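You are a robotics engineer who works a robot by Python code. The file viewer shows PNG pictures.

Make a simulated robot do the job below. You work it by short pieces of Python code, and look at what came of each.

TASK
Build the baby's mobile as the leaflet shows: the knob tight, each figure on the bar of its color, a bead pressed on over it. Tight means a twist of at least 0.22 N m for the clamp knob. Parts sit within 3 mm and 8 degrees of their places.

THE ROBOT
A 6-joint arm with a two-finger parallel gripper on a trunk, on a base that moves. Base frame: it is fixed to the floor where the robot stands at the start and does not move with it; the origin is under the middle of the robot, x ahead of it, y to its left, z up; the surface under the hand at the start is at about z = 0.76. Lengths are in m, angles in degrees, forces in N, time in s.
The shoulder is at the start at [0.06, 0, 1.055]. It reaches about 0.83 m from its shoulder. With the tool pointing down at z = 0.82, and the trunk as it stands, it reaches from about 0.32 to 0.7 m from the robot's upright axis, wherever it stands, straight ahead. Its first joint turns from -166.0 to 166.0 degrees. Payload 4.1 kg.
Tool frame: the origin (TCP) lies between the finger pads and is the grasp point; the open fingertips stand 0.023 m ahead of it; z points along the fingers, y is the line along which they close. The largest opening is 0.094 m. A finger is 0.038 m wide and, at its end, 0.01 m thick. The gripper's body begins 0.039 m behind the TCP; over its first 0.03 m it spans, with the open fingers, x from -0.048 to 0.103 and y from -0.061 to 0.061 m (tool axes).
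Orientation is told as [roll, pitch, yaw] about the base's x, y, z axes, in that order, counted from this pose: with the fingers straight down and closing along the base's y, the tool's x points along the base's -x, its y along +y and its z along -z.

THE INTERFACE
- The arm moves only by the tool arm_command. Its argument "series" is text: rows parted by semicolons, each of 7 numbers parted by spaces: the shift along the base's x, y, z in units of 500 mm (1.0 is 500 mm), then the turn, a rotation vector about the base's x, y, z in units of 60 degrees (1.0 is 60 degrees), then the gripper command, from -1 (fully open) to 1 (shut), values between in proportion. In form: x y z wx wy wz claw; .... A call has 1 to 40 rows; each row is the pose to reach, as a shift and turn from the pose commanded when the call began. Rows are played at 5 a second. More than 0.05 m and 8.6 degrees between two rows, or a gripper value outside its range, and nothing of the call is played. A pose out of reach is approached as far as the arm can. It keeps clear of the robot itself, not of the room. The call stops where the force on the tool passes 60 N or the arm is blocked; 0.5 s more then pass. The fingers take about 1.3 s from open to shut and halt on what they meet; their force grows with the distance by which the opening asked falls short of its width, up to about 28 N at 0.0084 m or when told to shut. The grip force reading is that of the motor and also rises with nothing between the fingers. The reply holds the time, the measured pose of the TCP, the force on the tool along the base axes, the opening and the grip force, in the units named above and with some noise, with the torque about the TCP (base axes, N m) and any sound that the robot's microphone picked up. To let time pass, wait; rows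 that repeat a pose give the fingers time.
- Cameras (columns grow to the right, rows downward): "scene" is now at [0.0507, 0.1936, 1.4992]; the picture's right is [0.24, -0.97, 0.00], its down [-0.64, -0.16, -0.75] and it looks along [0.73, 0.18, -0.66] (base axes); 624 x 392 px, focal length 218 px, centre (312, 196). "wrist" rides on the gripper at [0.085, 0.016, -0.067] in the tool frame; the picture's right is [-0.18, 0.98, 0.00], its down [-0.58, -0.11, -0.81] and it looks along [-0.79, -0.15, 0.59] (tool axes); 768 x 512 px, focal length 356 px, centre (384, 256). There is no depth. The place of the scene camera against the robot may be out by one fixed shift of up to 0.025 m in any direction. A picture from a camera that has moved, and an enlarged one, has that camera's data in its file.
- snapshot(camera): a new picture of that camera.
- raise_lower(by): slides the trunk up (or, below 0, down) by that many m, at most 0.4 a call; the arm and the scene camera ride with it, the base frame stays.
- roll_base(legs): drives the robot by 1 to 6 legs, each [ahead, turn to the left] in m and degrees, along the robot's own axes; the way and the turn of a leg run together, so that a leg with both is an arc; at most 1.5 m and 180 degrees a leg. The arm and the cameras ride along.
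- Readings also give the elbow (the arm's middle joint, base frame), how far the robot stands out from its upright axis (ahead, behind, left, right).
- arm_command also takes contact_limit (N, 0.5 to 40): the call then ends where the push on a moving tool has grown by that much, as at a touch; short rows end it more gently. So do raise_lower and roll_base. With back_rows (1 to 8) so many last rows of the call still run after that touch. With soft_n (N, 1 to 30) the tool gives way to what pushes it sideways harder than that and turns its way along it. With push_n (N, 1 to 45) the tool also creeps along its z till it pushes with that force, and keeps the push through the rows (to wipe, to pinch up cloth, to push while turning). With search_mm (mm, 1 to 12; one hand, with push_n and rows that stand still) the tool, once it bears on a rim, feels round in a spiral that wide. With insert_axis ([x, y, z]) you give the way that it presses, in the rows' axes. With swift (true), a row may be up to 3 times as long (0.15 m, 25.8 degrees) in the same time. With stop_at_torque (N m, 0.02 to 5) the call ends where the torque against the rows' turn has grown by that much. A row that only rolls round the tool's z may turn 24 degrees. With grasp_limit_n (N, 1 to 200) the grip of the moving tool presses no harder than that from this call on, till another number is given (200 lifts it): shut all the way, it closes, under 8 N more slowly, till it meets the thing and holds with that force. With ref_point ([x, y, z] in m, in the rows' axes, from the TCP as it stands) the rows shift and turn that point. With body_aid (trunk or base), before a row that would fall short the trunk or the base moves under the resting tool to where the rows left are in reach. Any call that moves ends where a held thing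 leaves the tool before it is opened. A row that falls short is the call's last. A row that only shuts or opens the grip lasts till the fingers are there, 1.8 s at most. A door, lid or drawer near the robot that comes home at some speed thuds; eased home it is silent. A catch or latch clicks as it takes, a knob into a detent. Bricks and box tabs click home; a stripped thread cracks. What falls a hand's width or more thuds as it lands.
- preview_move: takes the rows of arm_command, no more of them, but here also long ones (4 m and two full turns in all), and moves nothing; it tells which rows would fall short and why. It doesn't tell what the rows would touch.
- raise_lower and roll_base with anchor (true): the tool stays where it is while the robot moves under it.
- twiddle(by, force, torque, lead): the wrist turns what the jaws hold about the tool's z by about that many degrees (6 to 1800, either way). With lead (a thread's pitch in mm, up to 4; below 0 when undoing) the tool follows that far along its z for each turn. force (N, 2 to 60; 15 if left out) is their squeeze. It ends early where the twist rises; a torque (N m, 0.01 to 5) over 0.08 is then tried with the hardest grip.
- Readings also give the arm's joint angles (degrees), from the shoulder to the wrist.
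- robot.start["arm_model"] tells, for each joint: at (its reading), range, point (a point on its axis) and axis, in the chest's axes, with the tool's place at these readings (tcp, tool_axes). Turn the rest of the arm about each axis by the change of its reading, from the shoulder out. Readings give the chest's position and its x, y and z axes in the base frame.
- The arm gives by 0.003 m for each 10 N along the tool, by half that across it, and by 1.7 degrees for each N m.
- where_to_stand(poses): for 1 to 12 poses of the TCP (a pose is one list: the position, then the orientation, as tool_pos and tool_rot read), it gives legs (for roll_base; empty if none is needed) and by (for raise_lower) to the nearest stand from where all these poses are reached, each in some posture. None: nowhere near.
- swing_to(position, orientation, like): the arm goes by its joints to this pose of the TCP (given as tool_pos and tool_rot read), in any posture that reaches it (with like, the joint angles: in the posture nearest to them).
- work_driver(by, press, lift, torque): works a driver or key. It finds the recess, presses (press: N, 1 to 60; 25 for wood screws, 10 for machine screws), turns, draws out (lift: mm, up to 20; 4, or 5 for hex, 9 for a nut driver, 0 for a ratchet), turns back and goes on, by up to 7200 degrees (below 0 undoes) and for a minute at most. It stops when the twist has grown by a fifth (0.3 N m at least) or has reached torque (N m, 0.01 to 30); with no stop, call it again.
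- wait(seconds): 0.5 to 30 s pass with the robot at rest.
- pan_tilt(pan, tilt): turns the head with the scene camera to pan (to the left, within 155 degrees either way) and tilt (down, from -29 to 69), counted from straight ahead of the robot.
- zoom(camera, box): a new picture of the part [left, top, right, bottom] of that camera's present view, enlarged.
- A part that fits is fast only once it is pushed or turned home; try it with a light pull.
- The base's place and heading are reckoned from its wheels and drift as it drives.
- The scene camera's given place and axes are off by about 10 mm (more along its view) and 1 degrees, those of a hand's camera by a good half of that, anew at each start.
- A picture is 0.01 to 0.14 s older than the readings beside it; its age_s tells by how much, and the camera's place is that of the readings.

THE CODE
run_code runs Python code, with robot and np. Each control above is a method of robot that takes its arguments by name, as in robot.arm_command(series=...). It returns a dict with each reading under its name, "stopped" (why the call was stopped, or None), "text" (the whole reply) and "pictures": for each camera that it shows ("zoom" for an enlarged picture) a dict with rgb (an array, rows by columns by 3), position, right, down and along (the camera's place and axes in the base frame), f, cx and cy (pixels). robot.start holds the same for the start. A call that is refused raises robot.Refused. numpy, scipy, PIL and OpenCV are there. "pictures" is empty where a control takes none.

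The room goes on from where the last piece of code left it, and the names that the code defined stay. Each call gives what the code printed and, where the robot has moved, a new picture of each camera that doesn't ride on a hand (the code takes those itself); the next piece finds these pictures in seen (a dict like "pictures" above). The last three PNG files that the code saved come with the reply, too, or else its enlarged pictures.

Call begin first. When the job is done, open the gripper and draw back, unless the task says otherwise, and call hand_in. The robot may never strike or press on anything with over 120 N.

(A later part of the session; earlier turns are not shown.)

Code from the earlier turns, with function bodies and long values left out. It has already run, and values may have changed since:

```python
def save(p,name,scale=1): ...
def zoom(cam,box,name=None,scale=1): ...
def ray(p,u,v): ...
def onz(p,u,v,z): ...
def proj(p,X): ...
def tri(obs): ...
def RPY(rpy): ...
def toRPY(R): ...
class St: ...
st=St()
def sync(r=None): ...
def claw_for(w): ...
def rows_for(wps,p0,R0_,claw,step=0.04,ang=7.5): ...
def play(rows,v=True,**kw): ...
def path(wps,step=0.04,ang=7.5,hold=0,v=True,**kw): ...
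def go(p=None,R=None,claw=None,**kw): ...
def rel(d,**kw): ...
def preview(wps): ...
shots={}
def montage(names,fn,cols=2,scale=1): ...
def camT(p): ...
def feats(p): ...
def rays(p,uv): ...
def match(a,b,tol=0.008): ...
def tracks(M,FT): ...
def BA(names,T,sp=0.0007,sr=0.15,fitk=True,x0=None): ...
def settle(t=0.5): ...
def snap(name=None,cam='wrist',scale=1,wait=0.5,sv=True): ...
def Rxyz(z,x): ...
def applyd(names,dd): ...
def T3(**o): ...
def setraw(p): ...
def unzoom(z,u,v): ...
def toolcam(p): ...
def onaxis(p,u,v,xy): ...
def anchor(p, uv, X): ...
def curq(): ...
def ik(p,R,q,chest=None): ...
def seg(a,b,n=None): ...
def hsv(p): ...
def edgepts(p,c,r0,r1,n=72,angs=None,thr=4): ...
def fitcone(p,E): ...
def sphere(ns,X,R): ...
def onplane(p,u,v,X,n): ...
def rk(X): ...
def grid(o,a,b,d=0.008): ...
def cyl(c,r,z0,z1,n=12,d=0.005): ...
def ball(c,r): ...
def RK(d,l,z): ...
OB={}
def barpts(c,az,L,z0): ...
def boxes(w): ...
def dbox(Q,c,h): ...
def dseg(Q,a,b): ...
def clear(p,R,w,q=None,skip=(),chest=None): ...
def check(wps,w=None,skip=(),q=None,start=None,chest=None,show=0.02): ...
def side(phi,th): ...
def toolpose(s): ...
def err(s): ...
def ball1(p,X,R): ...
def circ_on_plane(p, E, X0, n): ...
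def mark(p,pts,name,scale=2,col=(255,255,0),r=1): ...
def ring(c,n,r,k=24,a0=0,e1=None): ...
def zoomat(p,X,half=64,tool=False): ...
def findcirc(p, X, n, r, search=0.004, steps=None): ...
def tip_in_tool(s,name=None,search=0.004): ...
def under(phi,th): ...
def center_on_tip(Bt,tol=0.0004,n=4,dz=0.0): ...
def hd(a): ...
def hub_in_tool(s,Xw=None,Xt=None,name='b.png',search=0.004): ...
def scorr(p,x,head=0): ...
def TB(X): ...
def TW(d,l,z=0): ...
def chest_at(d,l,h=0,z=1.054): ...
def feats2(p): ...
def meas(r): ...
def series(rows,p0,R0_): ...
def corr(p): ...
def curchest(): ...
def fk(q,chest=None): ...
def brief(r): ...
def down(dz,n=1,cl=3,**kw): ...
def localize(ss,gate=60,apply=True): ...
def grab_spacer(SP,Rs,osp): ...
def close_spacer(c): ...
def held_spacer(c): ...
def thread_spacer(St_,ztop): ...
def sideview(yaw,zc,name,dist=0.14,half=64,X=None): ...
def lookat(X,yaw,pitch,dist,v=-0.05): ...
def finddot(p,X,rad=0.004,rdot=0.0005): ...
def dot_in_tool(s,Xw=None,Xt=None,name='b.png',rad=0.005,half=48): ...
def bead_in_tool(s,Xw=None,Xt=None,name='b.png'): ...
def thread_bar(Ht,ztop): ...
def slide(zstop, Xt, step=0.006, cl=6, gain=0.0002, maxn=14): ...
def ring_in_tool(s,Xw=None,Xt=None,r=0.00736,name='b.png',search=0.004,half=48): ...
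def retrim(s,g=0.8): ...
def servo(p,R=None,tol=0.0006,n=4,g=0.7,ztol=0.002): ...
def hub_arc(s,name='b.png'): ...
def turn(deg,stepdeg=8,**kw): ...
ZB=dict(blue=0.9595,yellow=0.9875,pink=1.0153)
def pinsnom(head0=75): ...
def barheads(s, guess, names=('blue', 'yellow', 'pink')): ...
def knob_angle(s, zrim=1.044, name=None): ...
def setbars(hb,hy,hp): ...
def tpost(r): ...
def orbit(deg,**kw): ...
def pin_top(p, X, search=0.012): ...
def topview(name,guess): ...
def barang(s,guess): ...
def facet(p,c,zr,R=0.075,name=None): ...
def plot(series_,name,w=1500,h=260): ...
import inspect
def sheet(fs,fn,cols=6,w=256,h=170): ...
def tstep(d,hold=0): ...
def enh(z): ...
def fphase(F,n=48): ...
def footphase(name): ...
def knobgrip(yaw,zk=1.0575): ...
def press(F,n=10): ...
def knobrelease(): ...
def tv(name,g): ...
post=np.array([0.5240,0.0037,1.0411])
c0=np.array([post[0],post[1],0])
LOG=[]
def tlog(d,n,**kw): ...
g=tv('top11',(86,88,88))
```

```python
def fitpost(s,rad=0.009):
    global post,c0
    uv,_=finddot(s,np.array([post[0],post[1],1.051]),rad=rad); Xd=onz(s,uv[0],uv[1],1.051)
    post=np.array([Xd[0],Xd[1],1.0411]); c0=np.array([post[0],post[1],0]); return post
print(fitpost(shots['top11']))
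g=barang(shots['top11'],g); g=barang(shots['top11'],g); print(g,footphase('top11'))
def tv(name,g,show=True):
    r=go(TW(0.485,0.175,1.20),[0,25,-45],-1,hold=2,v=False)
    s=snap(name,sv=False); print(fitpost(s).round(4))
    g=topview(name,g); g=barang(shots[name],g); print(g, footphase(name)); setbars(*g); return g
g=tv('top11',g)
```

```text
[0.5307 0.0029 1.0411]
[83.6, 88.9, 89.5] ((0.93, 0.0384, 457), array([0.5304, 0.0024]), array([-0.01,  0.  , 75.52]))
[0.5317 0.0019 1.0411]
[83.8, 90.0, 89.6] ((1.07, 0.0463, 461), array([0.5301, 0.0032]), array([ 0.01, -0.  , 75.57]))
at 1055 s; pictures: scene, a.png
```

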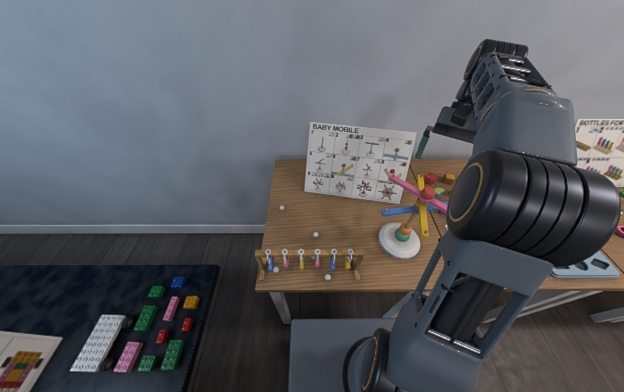

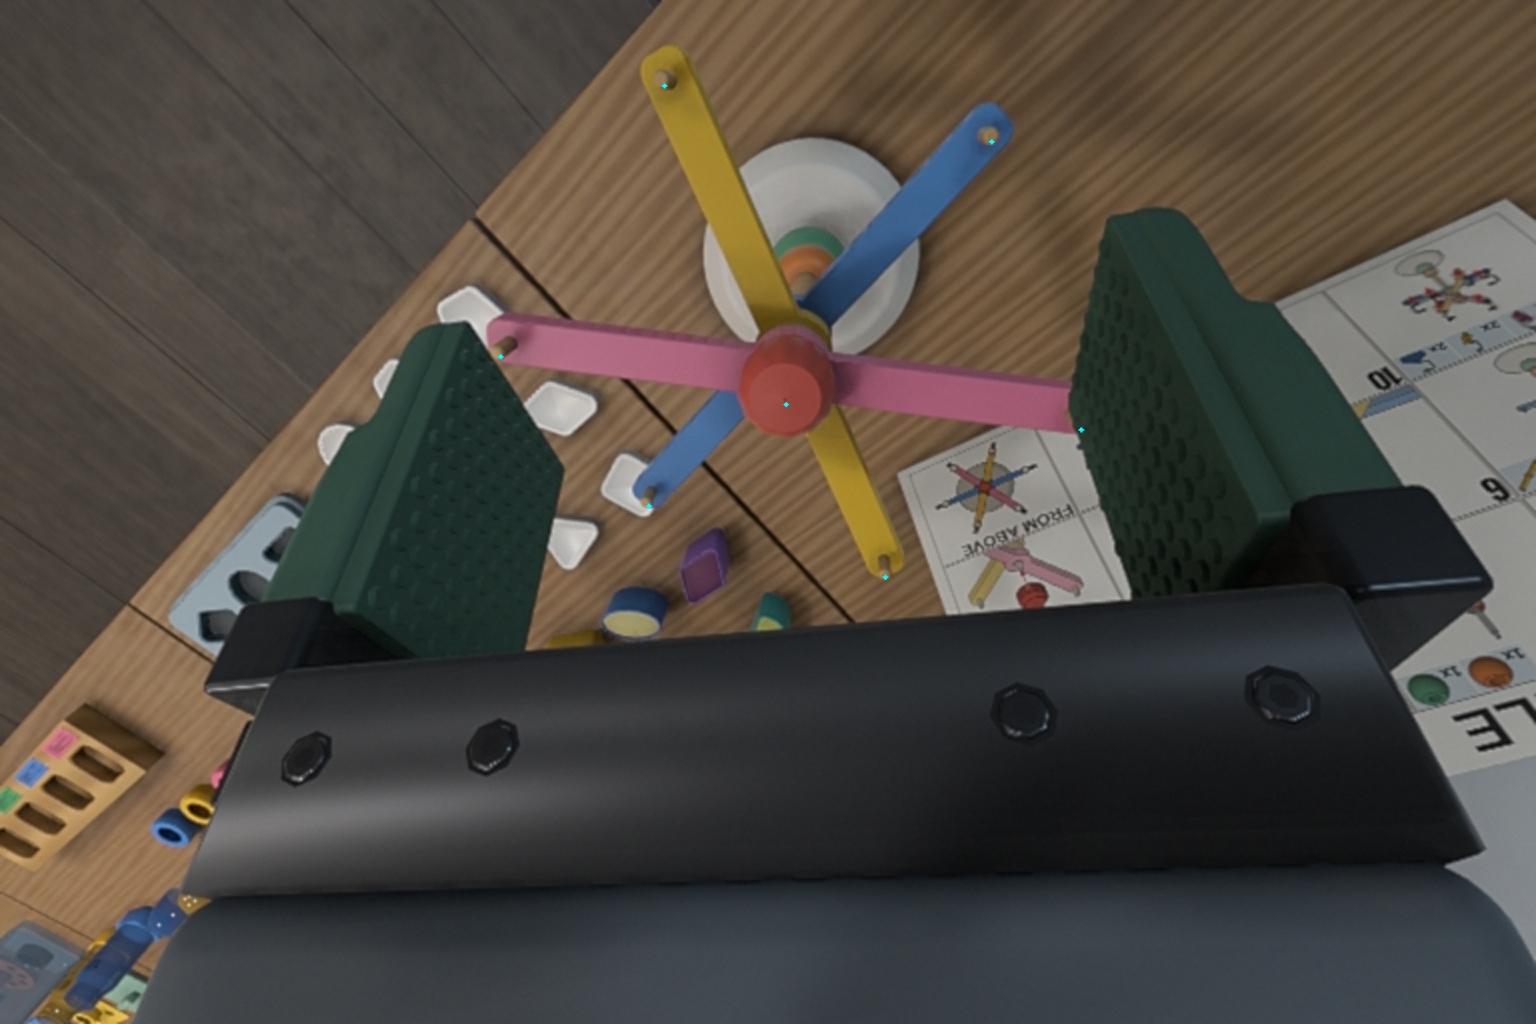

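```python
def bargrip(col,az,rr=0.087,lim=12):
    pg=c0+rr*hd(az)+np.array([0,0,ZB[col]+0.027]); Rg=RPY([0,0,(az-180+180)%360-180])
    check([(pg+[0,0,0.17],Rg),(pg,Rg)],w=0.04,skip=(col+'M',))
    r=go(np.r_[pg[:2],1.16],Rg,claw_for(0.04),v=False)
    r=go(pg+[0,0,0.03],Rg,hold=2,v=False)
    s=snap('bg',sv=False); e=err(s); 
    X=c0+0.11*hd(az)+[0,0,ZB[col]+0.0235]
    z=zoomat(s,X,half=48); mark(z,[X],'b.png',scale=1,r=2)
    r=go(pg,Rg,hold=2,contact_limit=5,v=False)
    servo(pg,tol=0.0008)
    r=go(claw=1,grasp_limit_n=lim,hold=3)
def footnow(half=100):
    s=snap('fn',sv=False); return footphase('fn')
bargrip('yellow',149.8)
print(footnow())
for k in range(8):
    r=orbit(-3); print('   ',footnow())
save(shots['fn'],'a.png')
```

```text
[0.457 0.046 1.184] q [ 28.  -2.  99.   0.  83. -12.] err 0.0000 jump 4 {}
[0.457 0.046 1.014] q [ 28.   6. 120.   0.  54. -12.] err 0.0000 jump 2 {}
servo err [-1.25 -0.11  0.04]
servo err [-0.31  0.17 -0.88]
t=1063.3 pos=[0.4567 0.0452 1.0148] rot=[  0.4  -0.1 -30.1] F=[-0.4, -0.5, -0.3] T=[0.0, 0.0, -0.02] w=0.0176 g=10.4 | mean force: [-0.31, -0.33, 0.15]
((0.85, 0.0481, 309), array([0.5332, 0.0003]), array([ 0.04, -0.02, 76.58]))
yaw [  0.2   0.  -33.2] F [2.4, -1.31, 0.23] T [0.07, 0.09, 0.0] Tpost -0.02 
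    ((0.64, 0.0595, 302), array([0.531 , 0.0015]), array([-0.04,  0.02, 75.83]))
yaw [  0.3  -0.1 -36.1] F [0.33, -0.9, 0.38] T [-0.01, -0.01, 0.02] Tpost 0.07 
    ((0.53, 0.0651, 311), array([0.5331, 0.0014]), array([ 0.04, -0.04, 76.18]))
yaw [  0.2  -0.1 -39. ] F [1.26, -0.81, -0.08] T [-0.02, -0.04, -0.03] Tpost -0.04 
    ((0.92, 0.056, 295), array([0.5322, 0.0015]), array([-0.03,  0.02, 75.9 ]))
yaw [  0.2   0.  -42. ] F [2.14, -1.87, -0.01] T [0.01, 0.07, -0.01] Tpost -0.02 
    ((0.69, 0.065, 314), array([0.5314, 0.0013]), array([ 0.05, -0.06, 76.03]))
yaw [  0.2   0.1 -45. ] F [3.34, -2.75, -0.05] T [-0.05, -0.01, 0.05] Tpost 0.01 
    ((0.57, 0.0594, 319), array([0.5321, 0.0008]), array([-0.01,  0.01, 76.32]))
yaw [  0.1  -0.2 -48.1] F [0.43, -3.14, -0.06] T [-0.08, 0.03, -0.08] Tpost 0.07 
    ((0.12, 0.0631, 333), array([0.5311, 0.0006]), array([-0.01, -0.01, 76.03]))
yaw [ -0.2  -0.2 -51.2] F [-2.38, -1.46, 0.03] T [0.01, 0.0, -0.05] Tpost 0.19 
    ((-1.0, 0.0706, 331), array([0.5311, 0.0024]), array([-0.  , -0.01, 75.85]))
yaw [  0.1   0.  -53.7] F [-1.88, 1.32, 0.3] T [0.0, 0.0, 0.15] Tpost 0.21 
    ((-1.53, 0.0589, 334), array([0.5308, 0.0024]), array([ 0.01,  0.  , 75.93]))
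at 1073 s; pictures: scene, b.png, a.png
```

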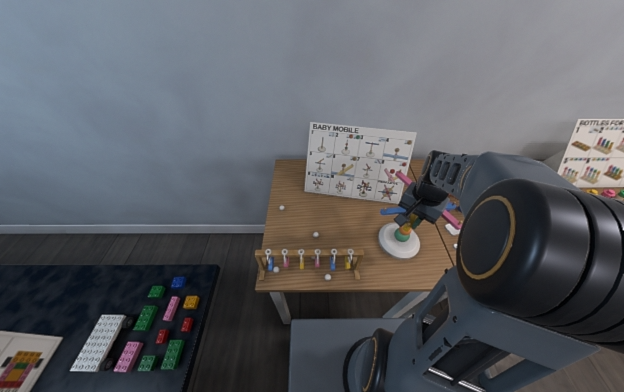

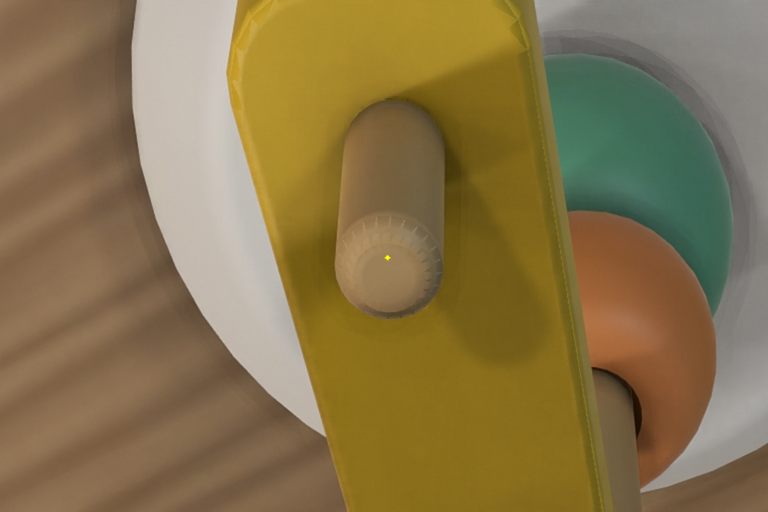

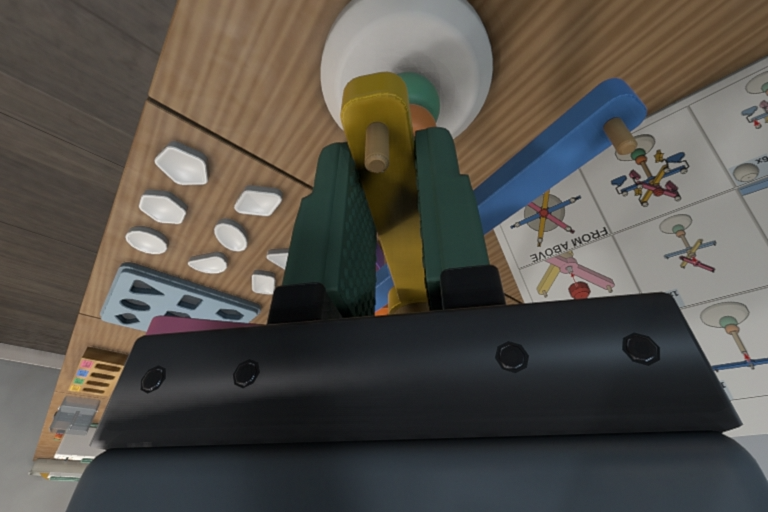

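```python
for k in range(4): r=orbit(4)
print(footnow())
r=go(claw=claw_for(0.04),hold=3,v=False,grasp_limit_n=200)
r=go(np.r_[st.p[:2],1.16],v=False)
g=tv('top12',(80,82,86))
```

```text
yaw [  0.1   0.4 -50.3] F [-2.5, 2.57, -1.27] T [0.09, 0.05, 0.07] Tpost 0.10 
yaw [  0.5  -0.1 -45.9] F [0.6, 0.35, -0.94] T [0.01, 0.06, 0.06] Tpost 0.00 
yaw [  0.3  -0.1 -42.1] F [0.26, 1.26, -0.15] T [0.02, 0.0, 0.09] Tpost -0.01 
yaw [  0.3  -0.1 -37.8] F [0.95, 1.92, 0.36] T [0.06, -0.01, 0.16] Tpost -0.02 
((-1.96, 0.0518, 312), array([0.5322, 0.0037]), array([-0.01,  0.03, 75.95]))
[0.5307 0.003  1.0411]
[81.9, 82.5, 88.7] ((-1.65, 0.0625, 457), array([0.5297, 0.0037]), array([ 0.01, -0.01, 75.62]))
at 1084 s; pictures: scene, a.png
```

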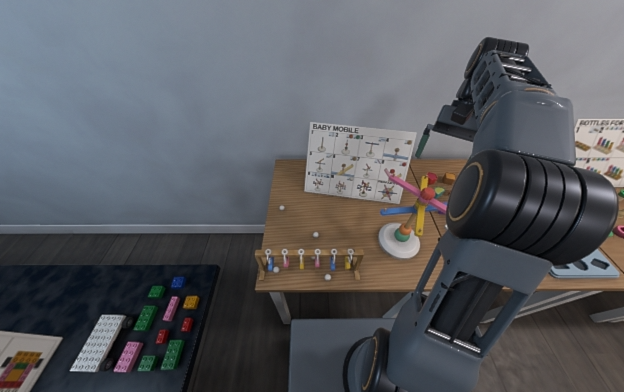

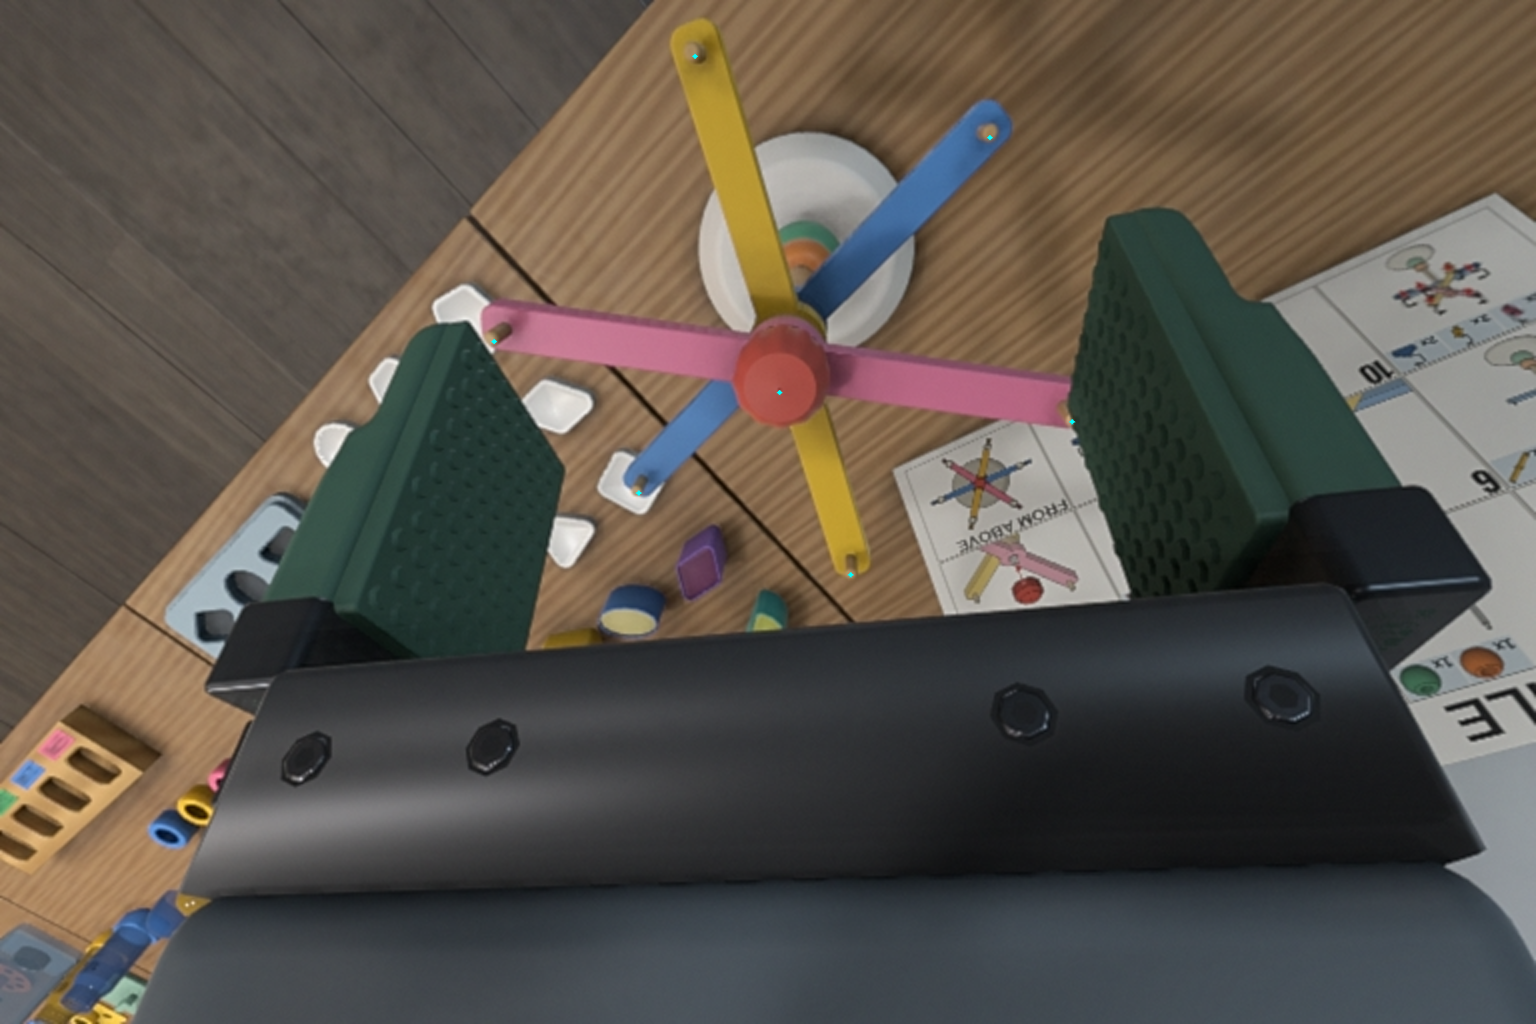

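```python
r=go([post[0],post[1],1.16],[0,0,40],claw_for(0.046),v=False)
r=knobgrip(127,zk=1.0585)
press(5)
r=tlog(-8,18)
press(9)
r=tlog(-8,19)
print(st.last['joint angles'])
```

```text
dot [0.5289 0.0052 1.051 ]
servo err [ 0.08  2.68 -4.26]
servo err [0.04 0.56 0.75]
t=1095.0 pos=[0.5283 0.0045 1.0578] rot=[  0.    0.3 127.3] F=[0.9, 0.1, 0.8] T=[-0.03, -0.05, -0.03] w=0.0342 g=27.6 | mean force: [0.59, 0.22, 0.24]
pressed 2 [-2.0, 3.5, 5.6] [0.04, -0.01, -0.01] [0.5283 0.0045 1.0578]
119.2 T=0.05 Fz=2.7 z=1.0578 w=0.0342
111.2 T=0.02 Fz=2.5 z=1.0579 w=0.0342
103.1 T=0.02 Fz=2.6 z=1.0579 w=0.0342
95.3 T=0.01 Fz=3.9 z=1.0568 w=0.0342
87.2 T=0.01 Fz=4.4 z=1.0566 w=0.0342
79.3 T=0.01 Fz=4.2 z=1.0566 w=0.0342
71.2 T=0.05 Fz=2.5 z=1.0566 w=0.0342
63.2 T=0.04 Fz=4.6 z=1.0566 w=0.0342
55.2 T=0.05 Fz=3.9 z=1.0569 w=0.0342
47.2 T=0.08 Fz=5.3 z=1.0569 w=0.0342
39.2 T=0.02 Fz=4.8 z=1.0569 w=0.0342
31.3 T=0.02 Fz=5.0 z=1.0577 w=0.0342
23.2 T=0.06 Fz=5.0 z=1.0577 w=0.0342
15.2 T=0.04 Fz=4.4 z=1.0577 w=0.0342
7.4 T=0.11 Fz=4.5 z=1.0591 w=0.0342
-0.8 T=0.07 Fz=1.9 z=1.0591 w=0.0342
-8.5 T=0.15 Fz=1.4 z=1.0580 w=0.0342
-16.7 T=0.10 Fz=3.5 z=1.0581 w=0.0342
pressed 3 [-3.3, -4.4, 11.7] [0.05, 0.1, 0.0] [0.5307 0.0037 1.0579]
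-24.5 T=0.11 Fz=11.1 z=1.0575 w=0.0342
-32.6 T=0.08 Fz=12.9 z=1.0574 w=0.0342
-40.6 T=0.11 Fz=10.6 z=1.0573 w=0.0342
-48.7 T=0.07 Fz=11.2 z=1.0573 w=0.0342
-56.5 T=0.10 Fz=10.6 z=1.0570 w=0.0342
-64.5 T=0.16 Fz=10.4 z=1.0570 w=0.0342
-72.5 T=0.12 Fz=11.0 z=1.0568 w=0.0342
-80.6 T=0.13 Fz=11.2 z=1.0568 w=0.0342
-88.7 T=0.14 Fz=11.2 z=1.0559 w=0.0342
-96.4 T=0.18 Fz=9.5 z=1.0559 w=0.0342
-104.6 T=0.23 Fz=9.1 z=1.0559 w=0.0342
-112.3 T=0.22 Fz=11.3 z=1.0573 w=0.0342
-120.5 T=0.23 Fz=9.7 z=1.0570 w=0.0342
-128.1 T=0.20 Fz=9.3 z=1.0568 w=0.0342
-136.6 T=0.22 Fz=10.8 z=1.0567 w=0.0342
-144.4 T=0.30 Fz=9.3 z=1.0567 w=0.0342
-152.5 T=0.28 Fz=10.2 z=1.0562 w=0.0340
-160.4 T=0.26 Fz=8.7 z=1.0560 w=0.0340
-168.2 T=0.28 Fz=9.2 z=1.0556 w=0.0340
[25.1, 16.6, 0.0, 98.5, 0.3, 64.5, 129.0]
at 1126 s; pictures: scene
```

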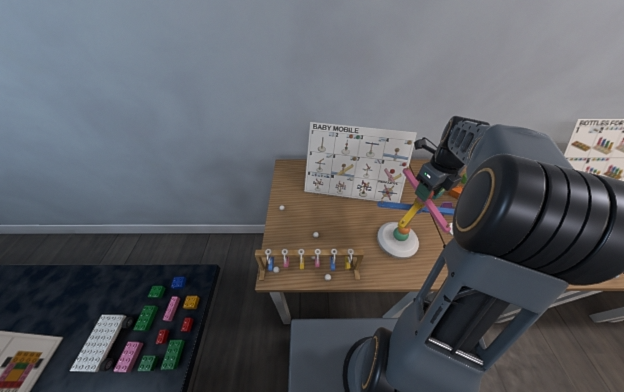

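```python
s0=snap('kk7',sv=False); save(zoomat(s0,np.array([post[0],post[1],1.040]),half=100),'a.png')
press(12.5)
def yawu():
    return toRPY(st.R)[2]
r=tlog(-6,6)
print(st.last['joint angles'])
s1=snap('kk8',sv=False); save(zoomat(s1,np.array([post[0],post[1],1.040]),half=100),'b.png')
```

```text
pressed 2 [4.8, 2.0, 15.0] [0.12, -0.06, 0.19] [0.5326 0.0048 1.0555]
-174.0 T=0.34 Fz=14.3 z=1.0555 w=0.0340
179.9 T=0.35 Fz=13.5 z=1.0554 w=0.0340
173.7 T=0.37 Fz=15.2 z=1.0553 w=0.0340
168.4 T=0.42 Fz=16.2 z=1.0553 w=0.0340
161.8 T=0.31 Fz=13.1 z=1.0532 w=0.0343
156.1 T=0.31 Fz=8.1 z=1.0531 w=0.0349
[25.1, 16.8, 0.0, 98.7, 0.3, 64.2, 164.8]
at 1131 s; pictures: scene, a.png, b.png
```

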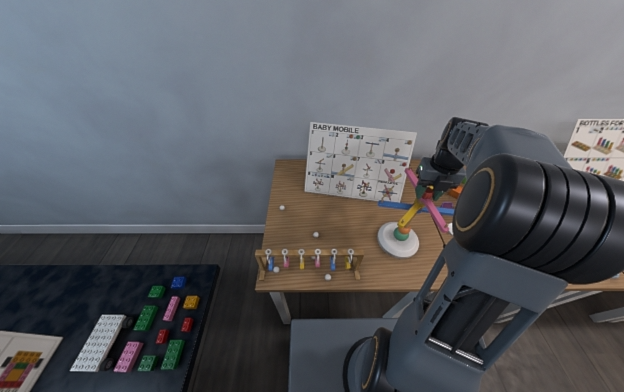

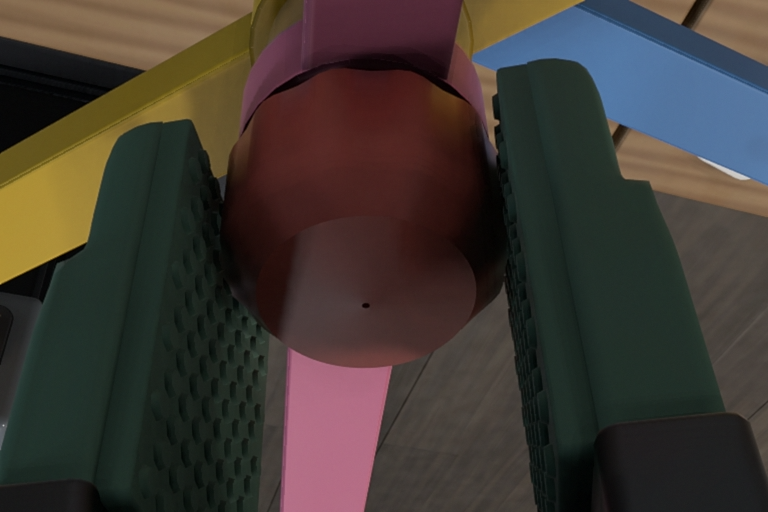

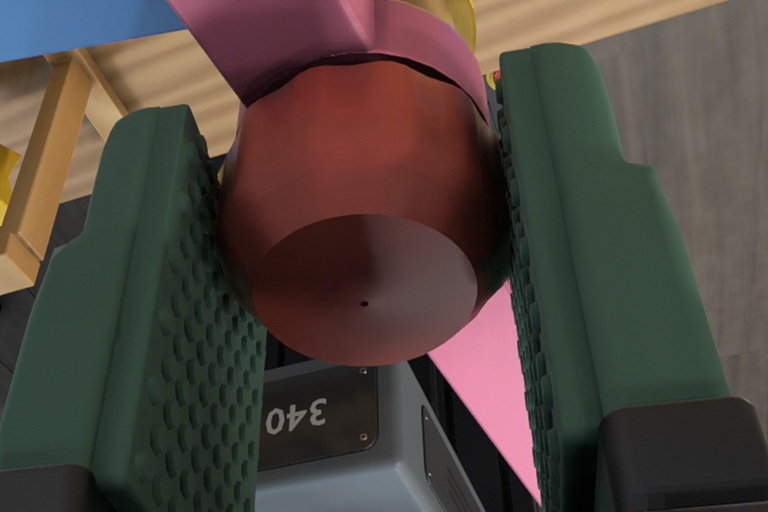

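```python
knobrelease()
r=go(st.p,[0,0,-120],v=False)
r=go(st.p,[0,0,-60],v=False)
r=robot.wait(seconds=6); st.last=r
g=tv('top13',(63,62,60))
g=tv('top13',g)
```

```text
[0.535  0.0054 1.0411]
[66.1, 60.1, 54.3] ((1.6, 0.0481, 381), array([0.5341, 0.0042]), array([-0.01, -0.02, 75.52]))
[0.5352 0.0054 1.0411]
[66.1, 60.3, 54.3] ((1.36, 0.0525, 393), array([0.5344, 0.0036]), array([-0.01, -0.01, 75.62]))
at 1154 s; pictures: scene, a.png
```

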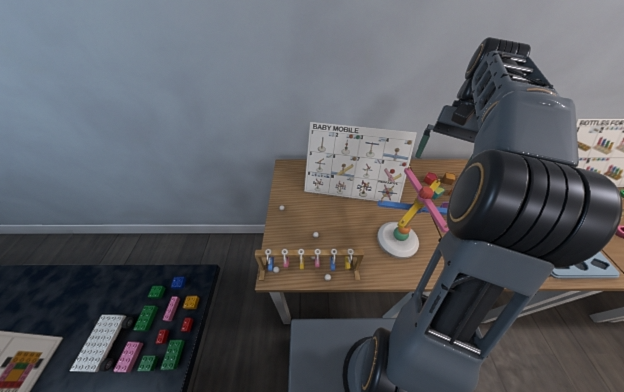

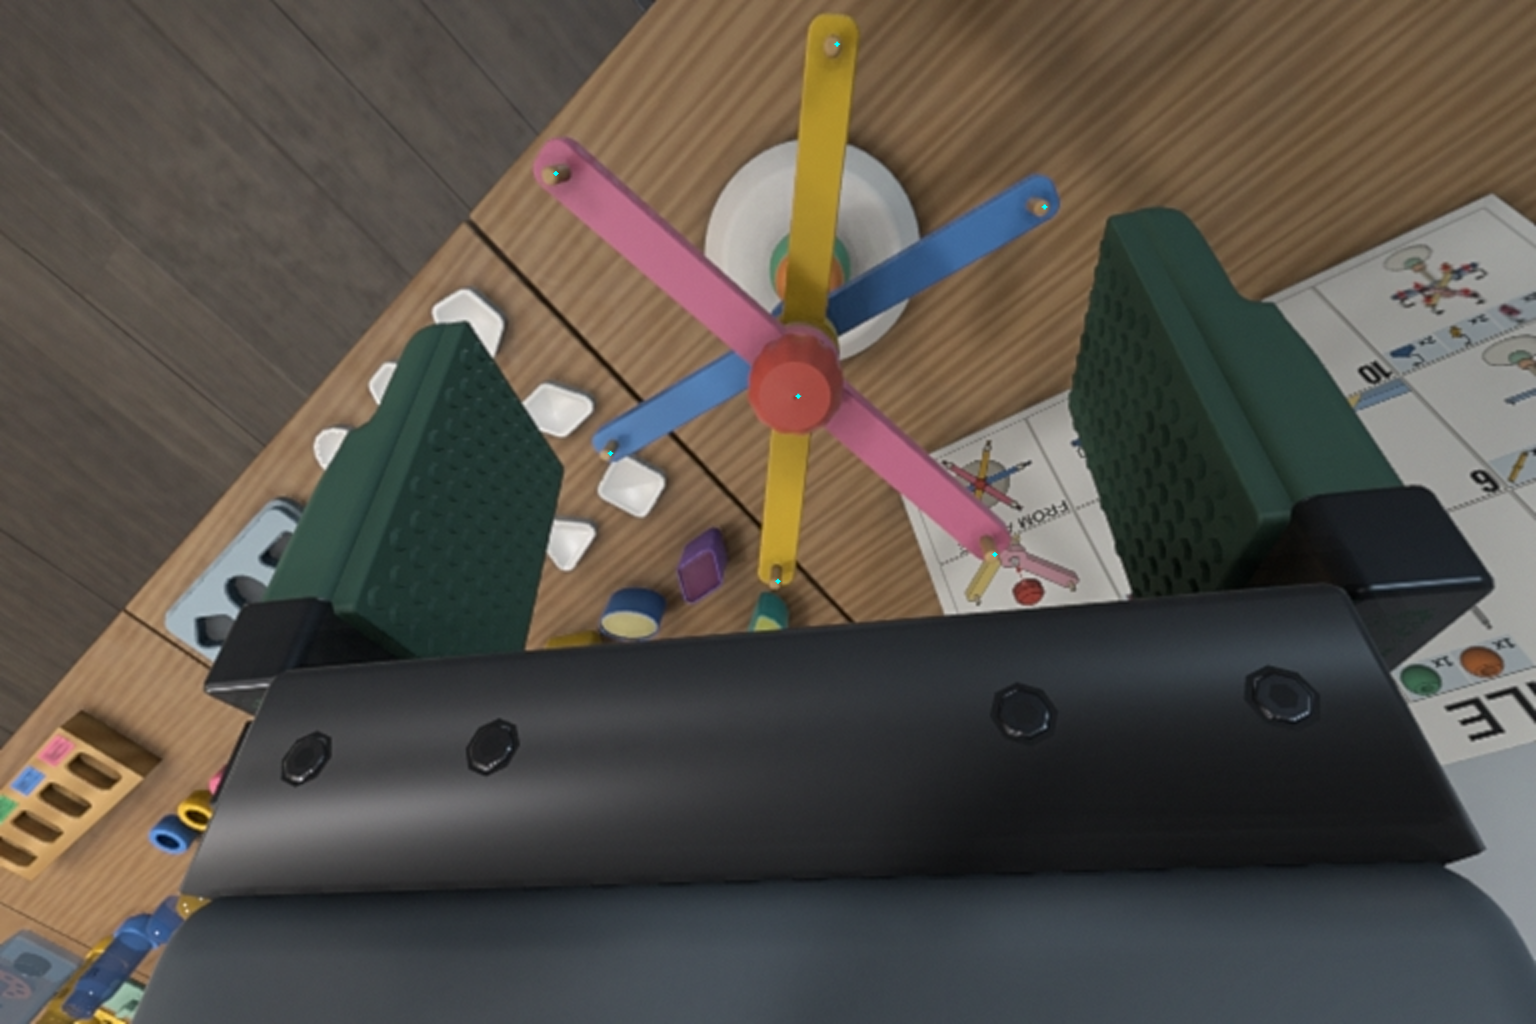

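```python
def knob_flat_yaw(s):
    pass
r=knobgrip(-11.6+6,zk=1.0585)
press(11)
r=tlog(3,4)
print(footnow())
knobrelease()
r=robot.wait(seconds=3); st.last=r
g=tv('top14',(68,67,65))
g=tv('top14',g)
```

```text
dot [0.5346 0.0048 1.051 ]
servo err [-0.8  -4.89 -4.65]
servo err [ 0.05 -1.21 -0.94]
servo err [-1.33  0.96 -0.21]
servo err [-0.28 -0.83 -0.09]
t=1163.2 pos=[0.5336 0.0046 1.0576] rot=[-0.3  0.2 -5.4] F=[-0.2, 2.2, -0.2] T=[0.02, 0.0, 0.09] w=0.0346 g=28.2 | mean force: [0.15, 1.83, -0.04]
pressed 6 [1.9, 1.8, 11.6] [0.11, -0.05, -0.06] [0.5347 0.0061 1.0569]
-3.3 T=-0.20 Fz=10.9 z=1.0571 w=0.0345
0.2 T=-0.10 Fz=11.3 z=1.0553 w=0.0346
2.8 T=-0.22 Fz=9.3 z=1.0549 w=0.0349
6.1 T=-0.16 Fz=7.8 z=1.0550 w=0.0349
((1.54, 0.0745, 121), array([0.5365, 0.0041]), array([ 0.07,  0.03, 76.01]))
[0.5352 0.0055 1.0411]
[68.7, 65.5, 62.9] ((1.3, 0.0431, 422), array([0.5367, 0.0043]), array([-0.01,  0.  , 75.62]))
[0.5355 0.0049 1.0411]
[68.7, 65.9, 63.2] ((1.56, 0.044, 421), array([0.5356, 0.0046]), array([-0.01,  0.  , 75.61]))
at 1184 s; pictures: scene, a.png
```

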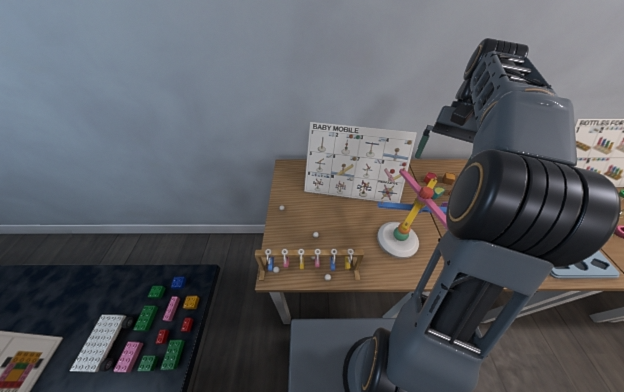

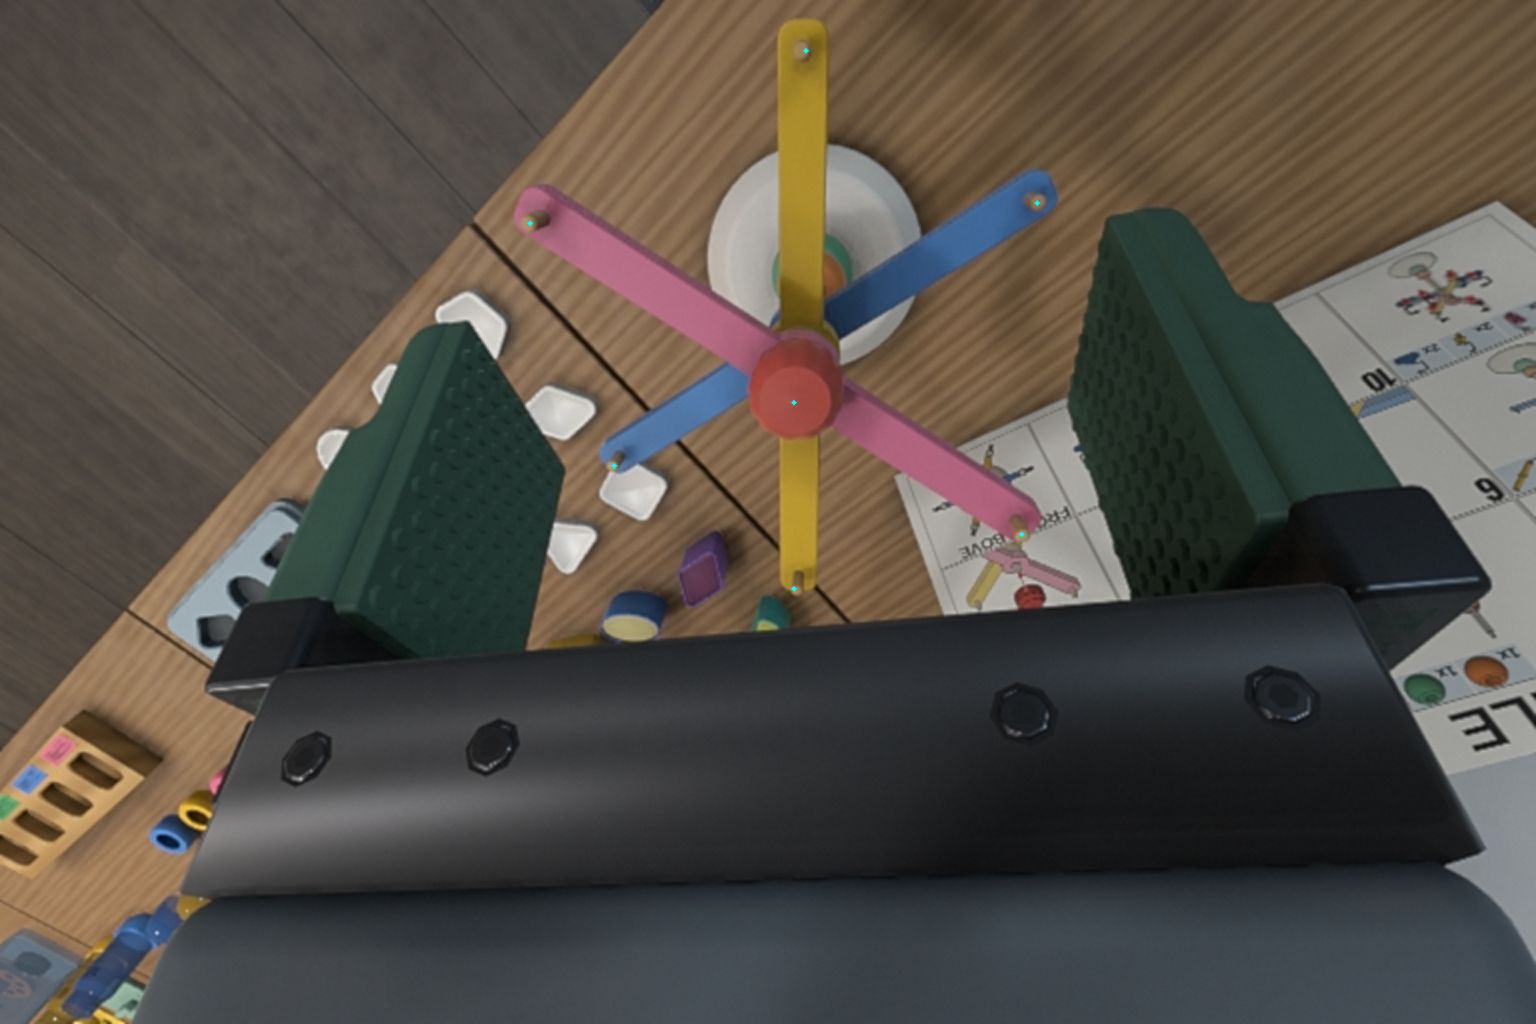

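```python
r=knobgrip(-5.6+9-9,zk=1.0585)
press(10)
r=tlog(2.5,2)
knobrelease()
r=robot.wait(seconds=3); st.last=r
g=tv('top15',(69,67,66))
g=tv('top15',g)
```

```text
dot [0.5351 0.0048 1.051 ]
servo err [-1.78 -1.73 -3.15]
servo err [ 1.61 -1.69 -0.29]
servo err [ 0.41  1.06 -0.04]
servo err [-1.45  0.16 -1.37]
t=1193.4 pos=[0.5344 0.0042 1.0572] rot=[ 0.1  0.2 -5.7] F=[-0.7, -2.2, -0.2] T=[-0.01, 0.05, 0.01] w=0.0341 g=28.5 | mean force: [0.06, -0.72, -0.11]
pressed 3 [0.4, 0.0, 10.5] [0.04, 0.04, 0.03] [0.5344 0.0043 1.0572]
-3.6 T=-0.16 Fz=10.8 z=1.0570 w=0.0342
-1.5 T=-0.20 Fz=10.3 z=1.0569 w=0.0342
[0.5348 0.0059 1.0411]
[69.5, 66.3, 65.8] ((1.47, 0.0489, 427), array([0.5352, 0.0043]), array([-0.  , -0.  , 75.67]))
[0.5357 0.005  1.0411]
[69.6, 66.3, 65.9] ((1.48, 0.0526, 420), array([0.534 , 0.0068]), array([-0.  ,  0.01, 75.66]))
at 1211 s; pictures: scene, a.png
```

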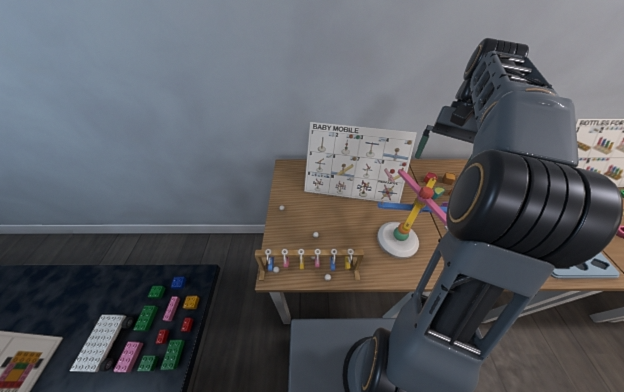

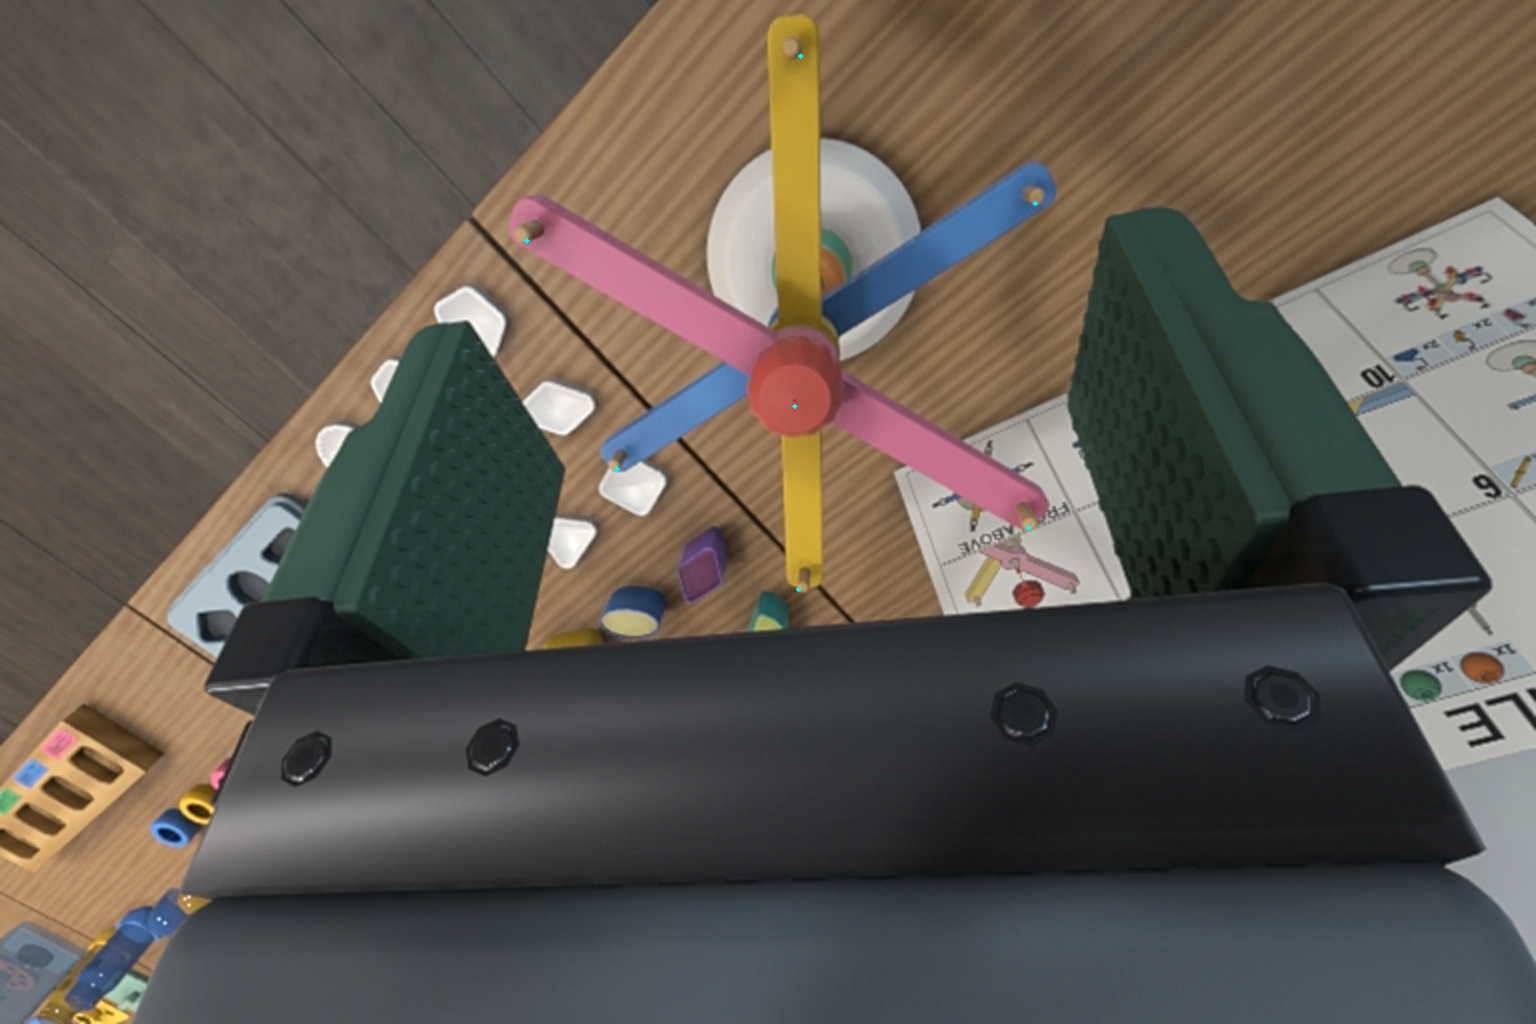

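```python
post=np.array([0.5352,0.0053,1.0411]); c0=np.array([post[0],post[1],0])
HD=[69.6,67.2,65.9]; setbars(*HD)
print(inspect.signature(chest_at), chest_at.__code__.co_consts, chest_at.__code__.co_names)
print(st.last['stands out'], st.last['robot x, y, heading'], st.last['chest position'], st.last['trunk travel left (down, up)'])
print(curchest())
for k in ['post','foot','knobM','spM1','green','orange','red','teal','purple']:
    v=OB[k]; print(k,type(v),np.shape(v) if isinstance(v,np.ndarray) else v, np.mean(v,0) if isinstance(v,np.ndarray) else '')
```

```text
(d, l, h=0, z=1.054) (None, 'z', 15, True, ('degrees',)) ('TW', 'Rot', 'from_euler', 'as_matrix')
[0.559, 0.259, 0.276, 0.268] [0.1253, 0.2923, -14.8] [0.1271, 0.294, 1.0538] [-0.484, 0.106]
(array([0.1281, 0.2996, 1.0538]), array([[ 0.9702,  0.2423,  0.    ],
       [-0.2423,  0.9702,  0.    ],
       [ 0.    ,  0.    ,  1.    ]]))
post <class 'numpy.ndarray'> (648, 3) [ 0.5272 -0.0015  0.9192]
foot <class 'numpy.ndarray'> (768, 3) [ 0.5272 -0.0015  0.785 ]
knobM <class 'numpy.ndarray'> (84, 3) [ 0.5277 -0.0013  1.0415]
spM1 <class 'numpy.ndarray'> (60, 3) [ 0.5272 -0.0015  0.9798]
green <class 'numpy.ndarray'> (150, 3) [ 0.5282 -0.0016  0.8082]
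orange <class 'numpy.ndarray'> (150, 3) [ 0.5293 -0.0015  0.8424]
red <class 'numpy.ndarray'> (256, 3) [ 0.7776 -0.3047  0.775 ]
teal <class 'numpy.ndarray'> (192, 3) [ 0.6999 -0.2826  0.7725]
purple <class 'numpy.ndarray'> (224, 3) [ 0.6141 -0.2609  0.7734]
at 1211 s; pictures: none, as the robot has not moved
```

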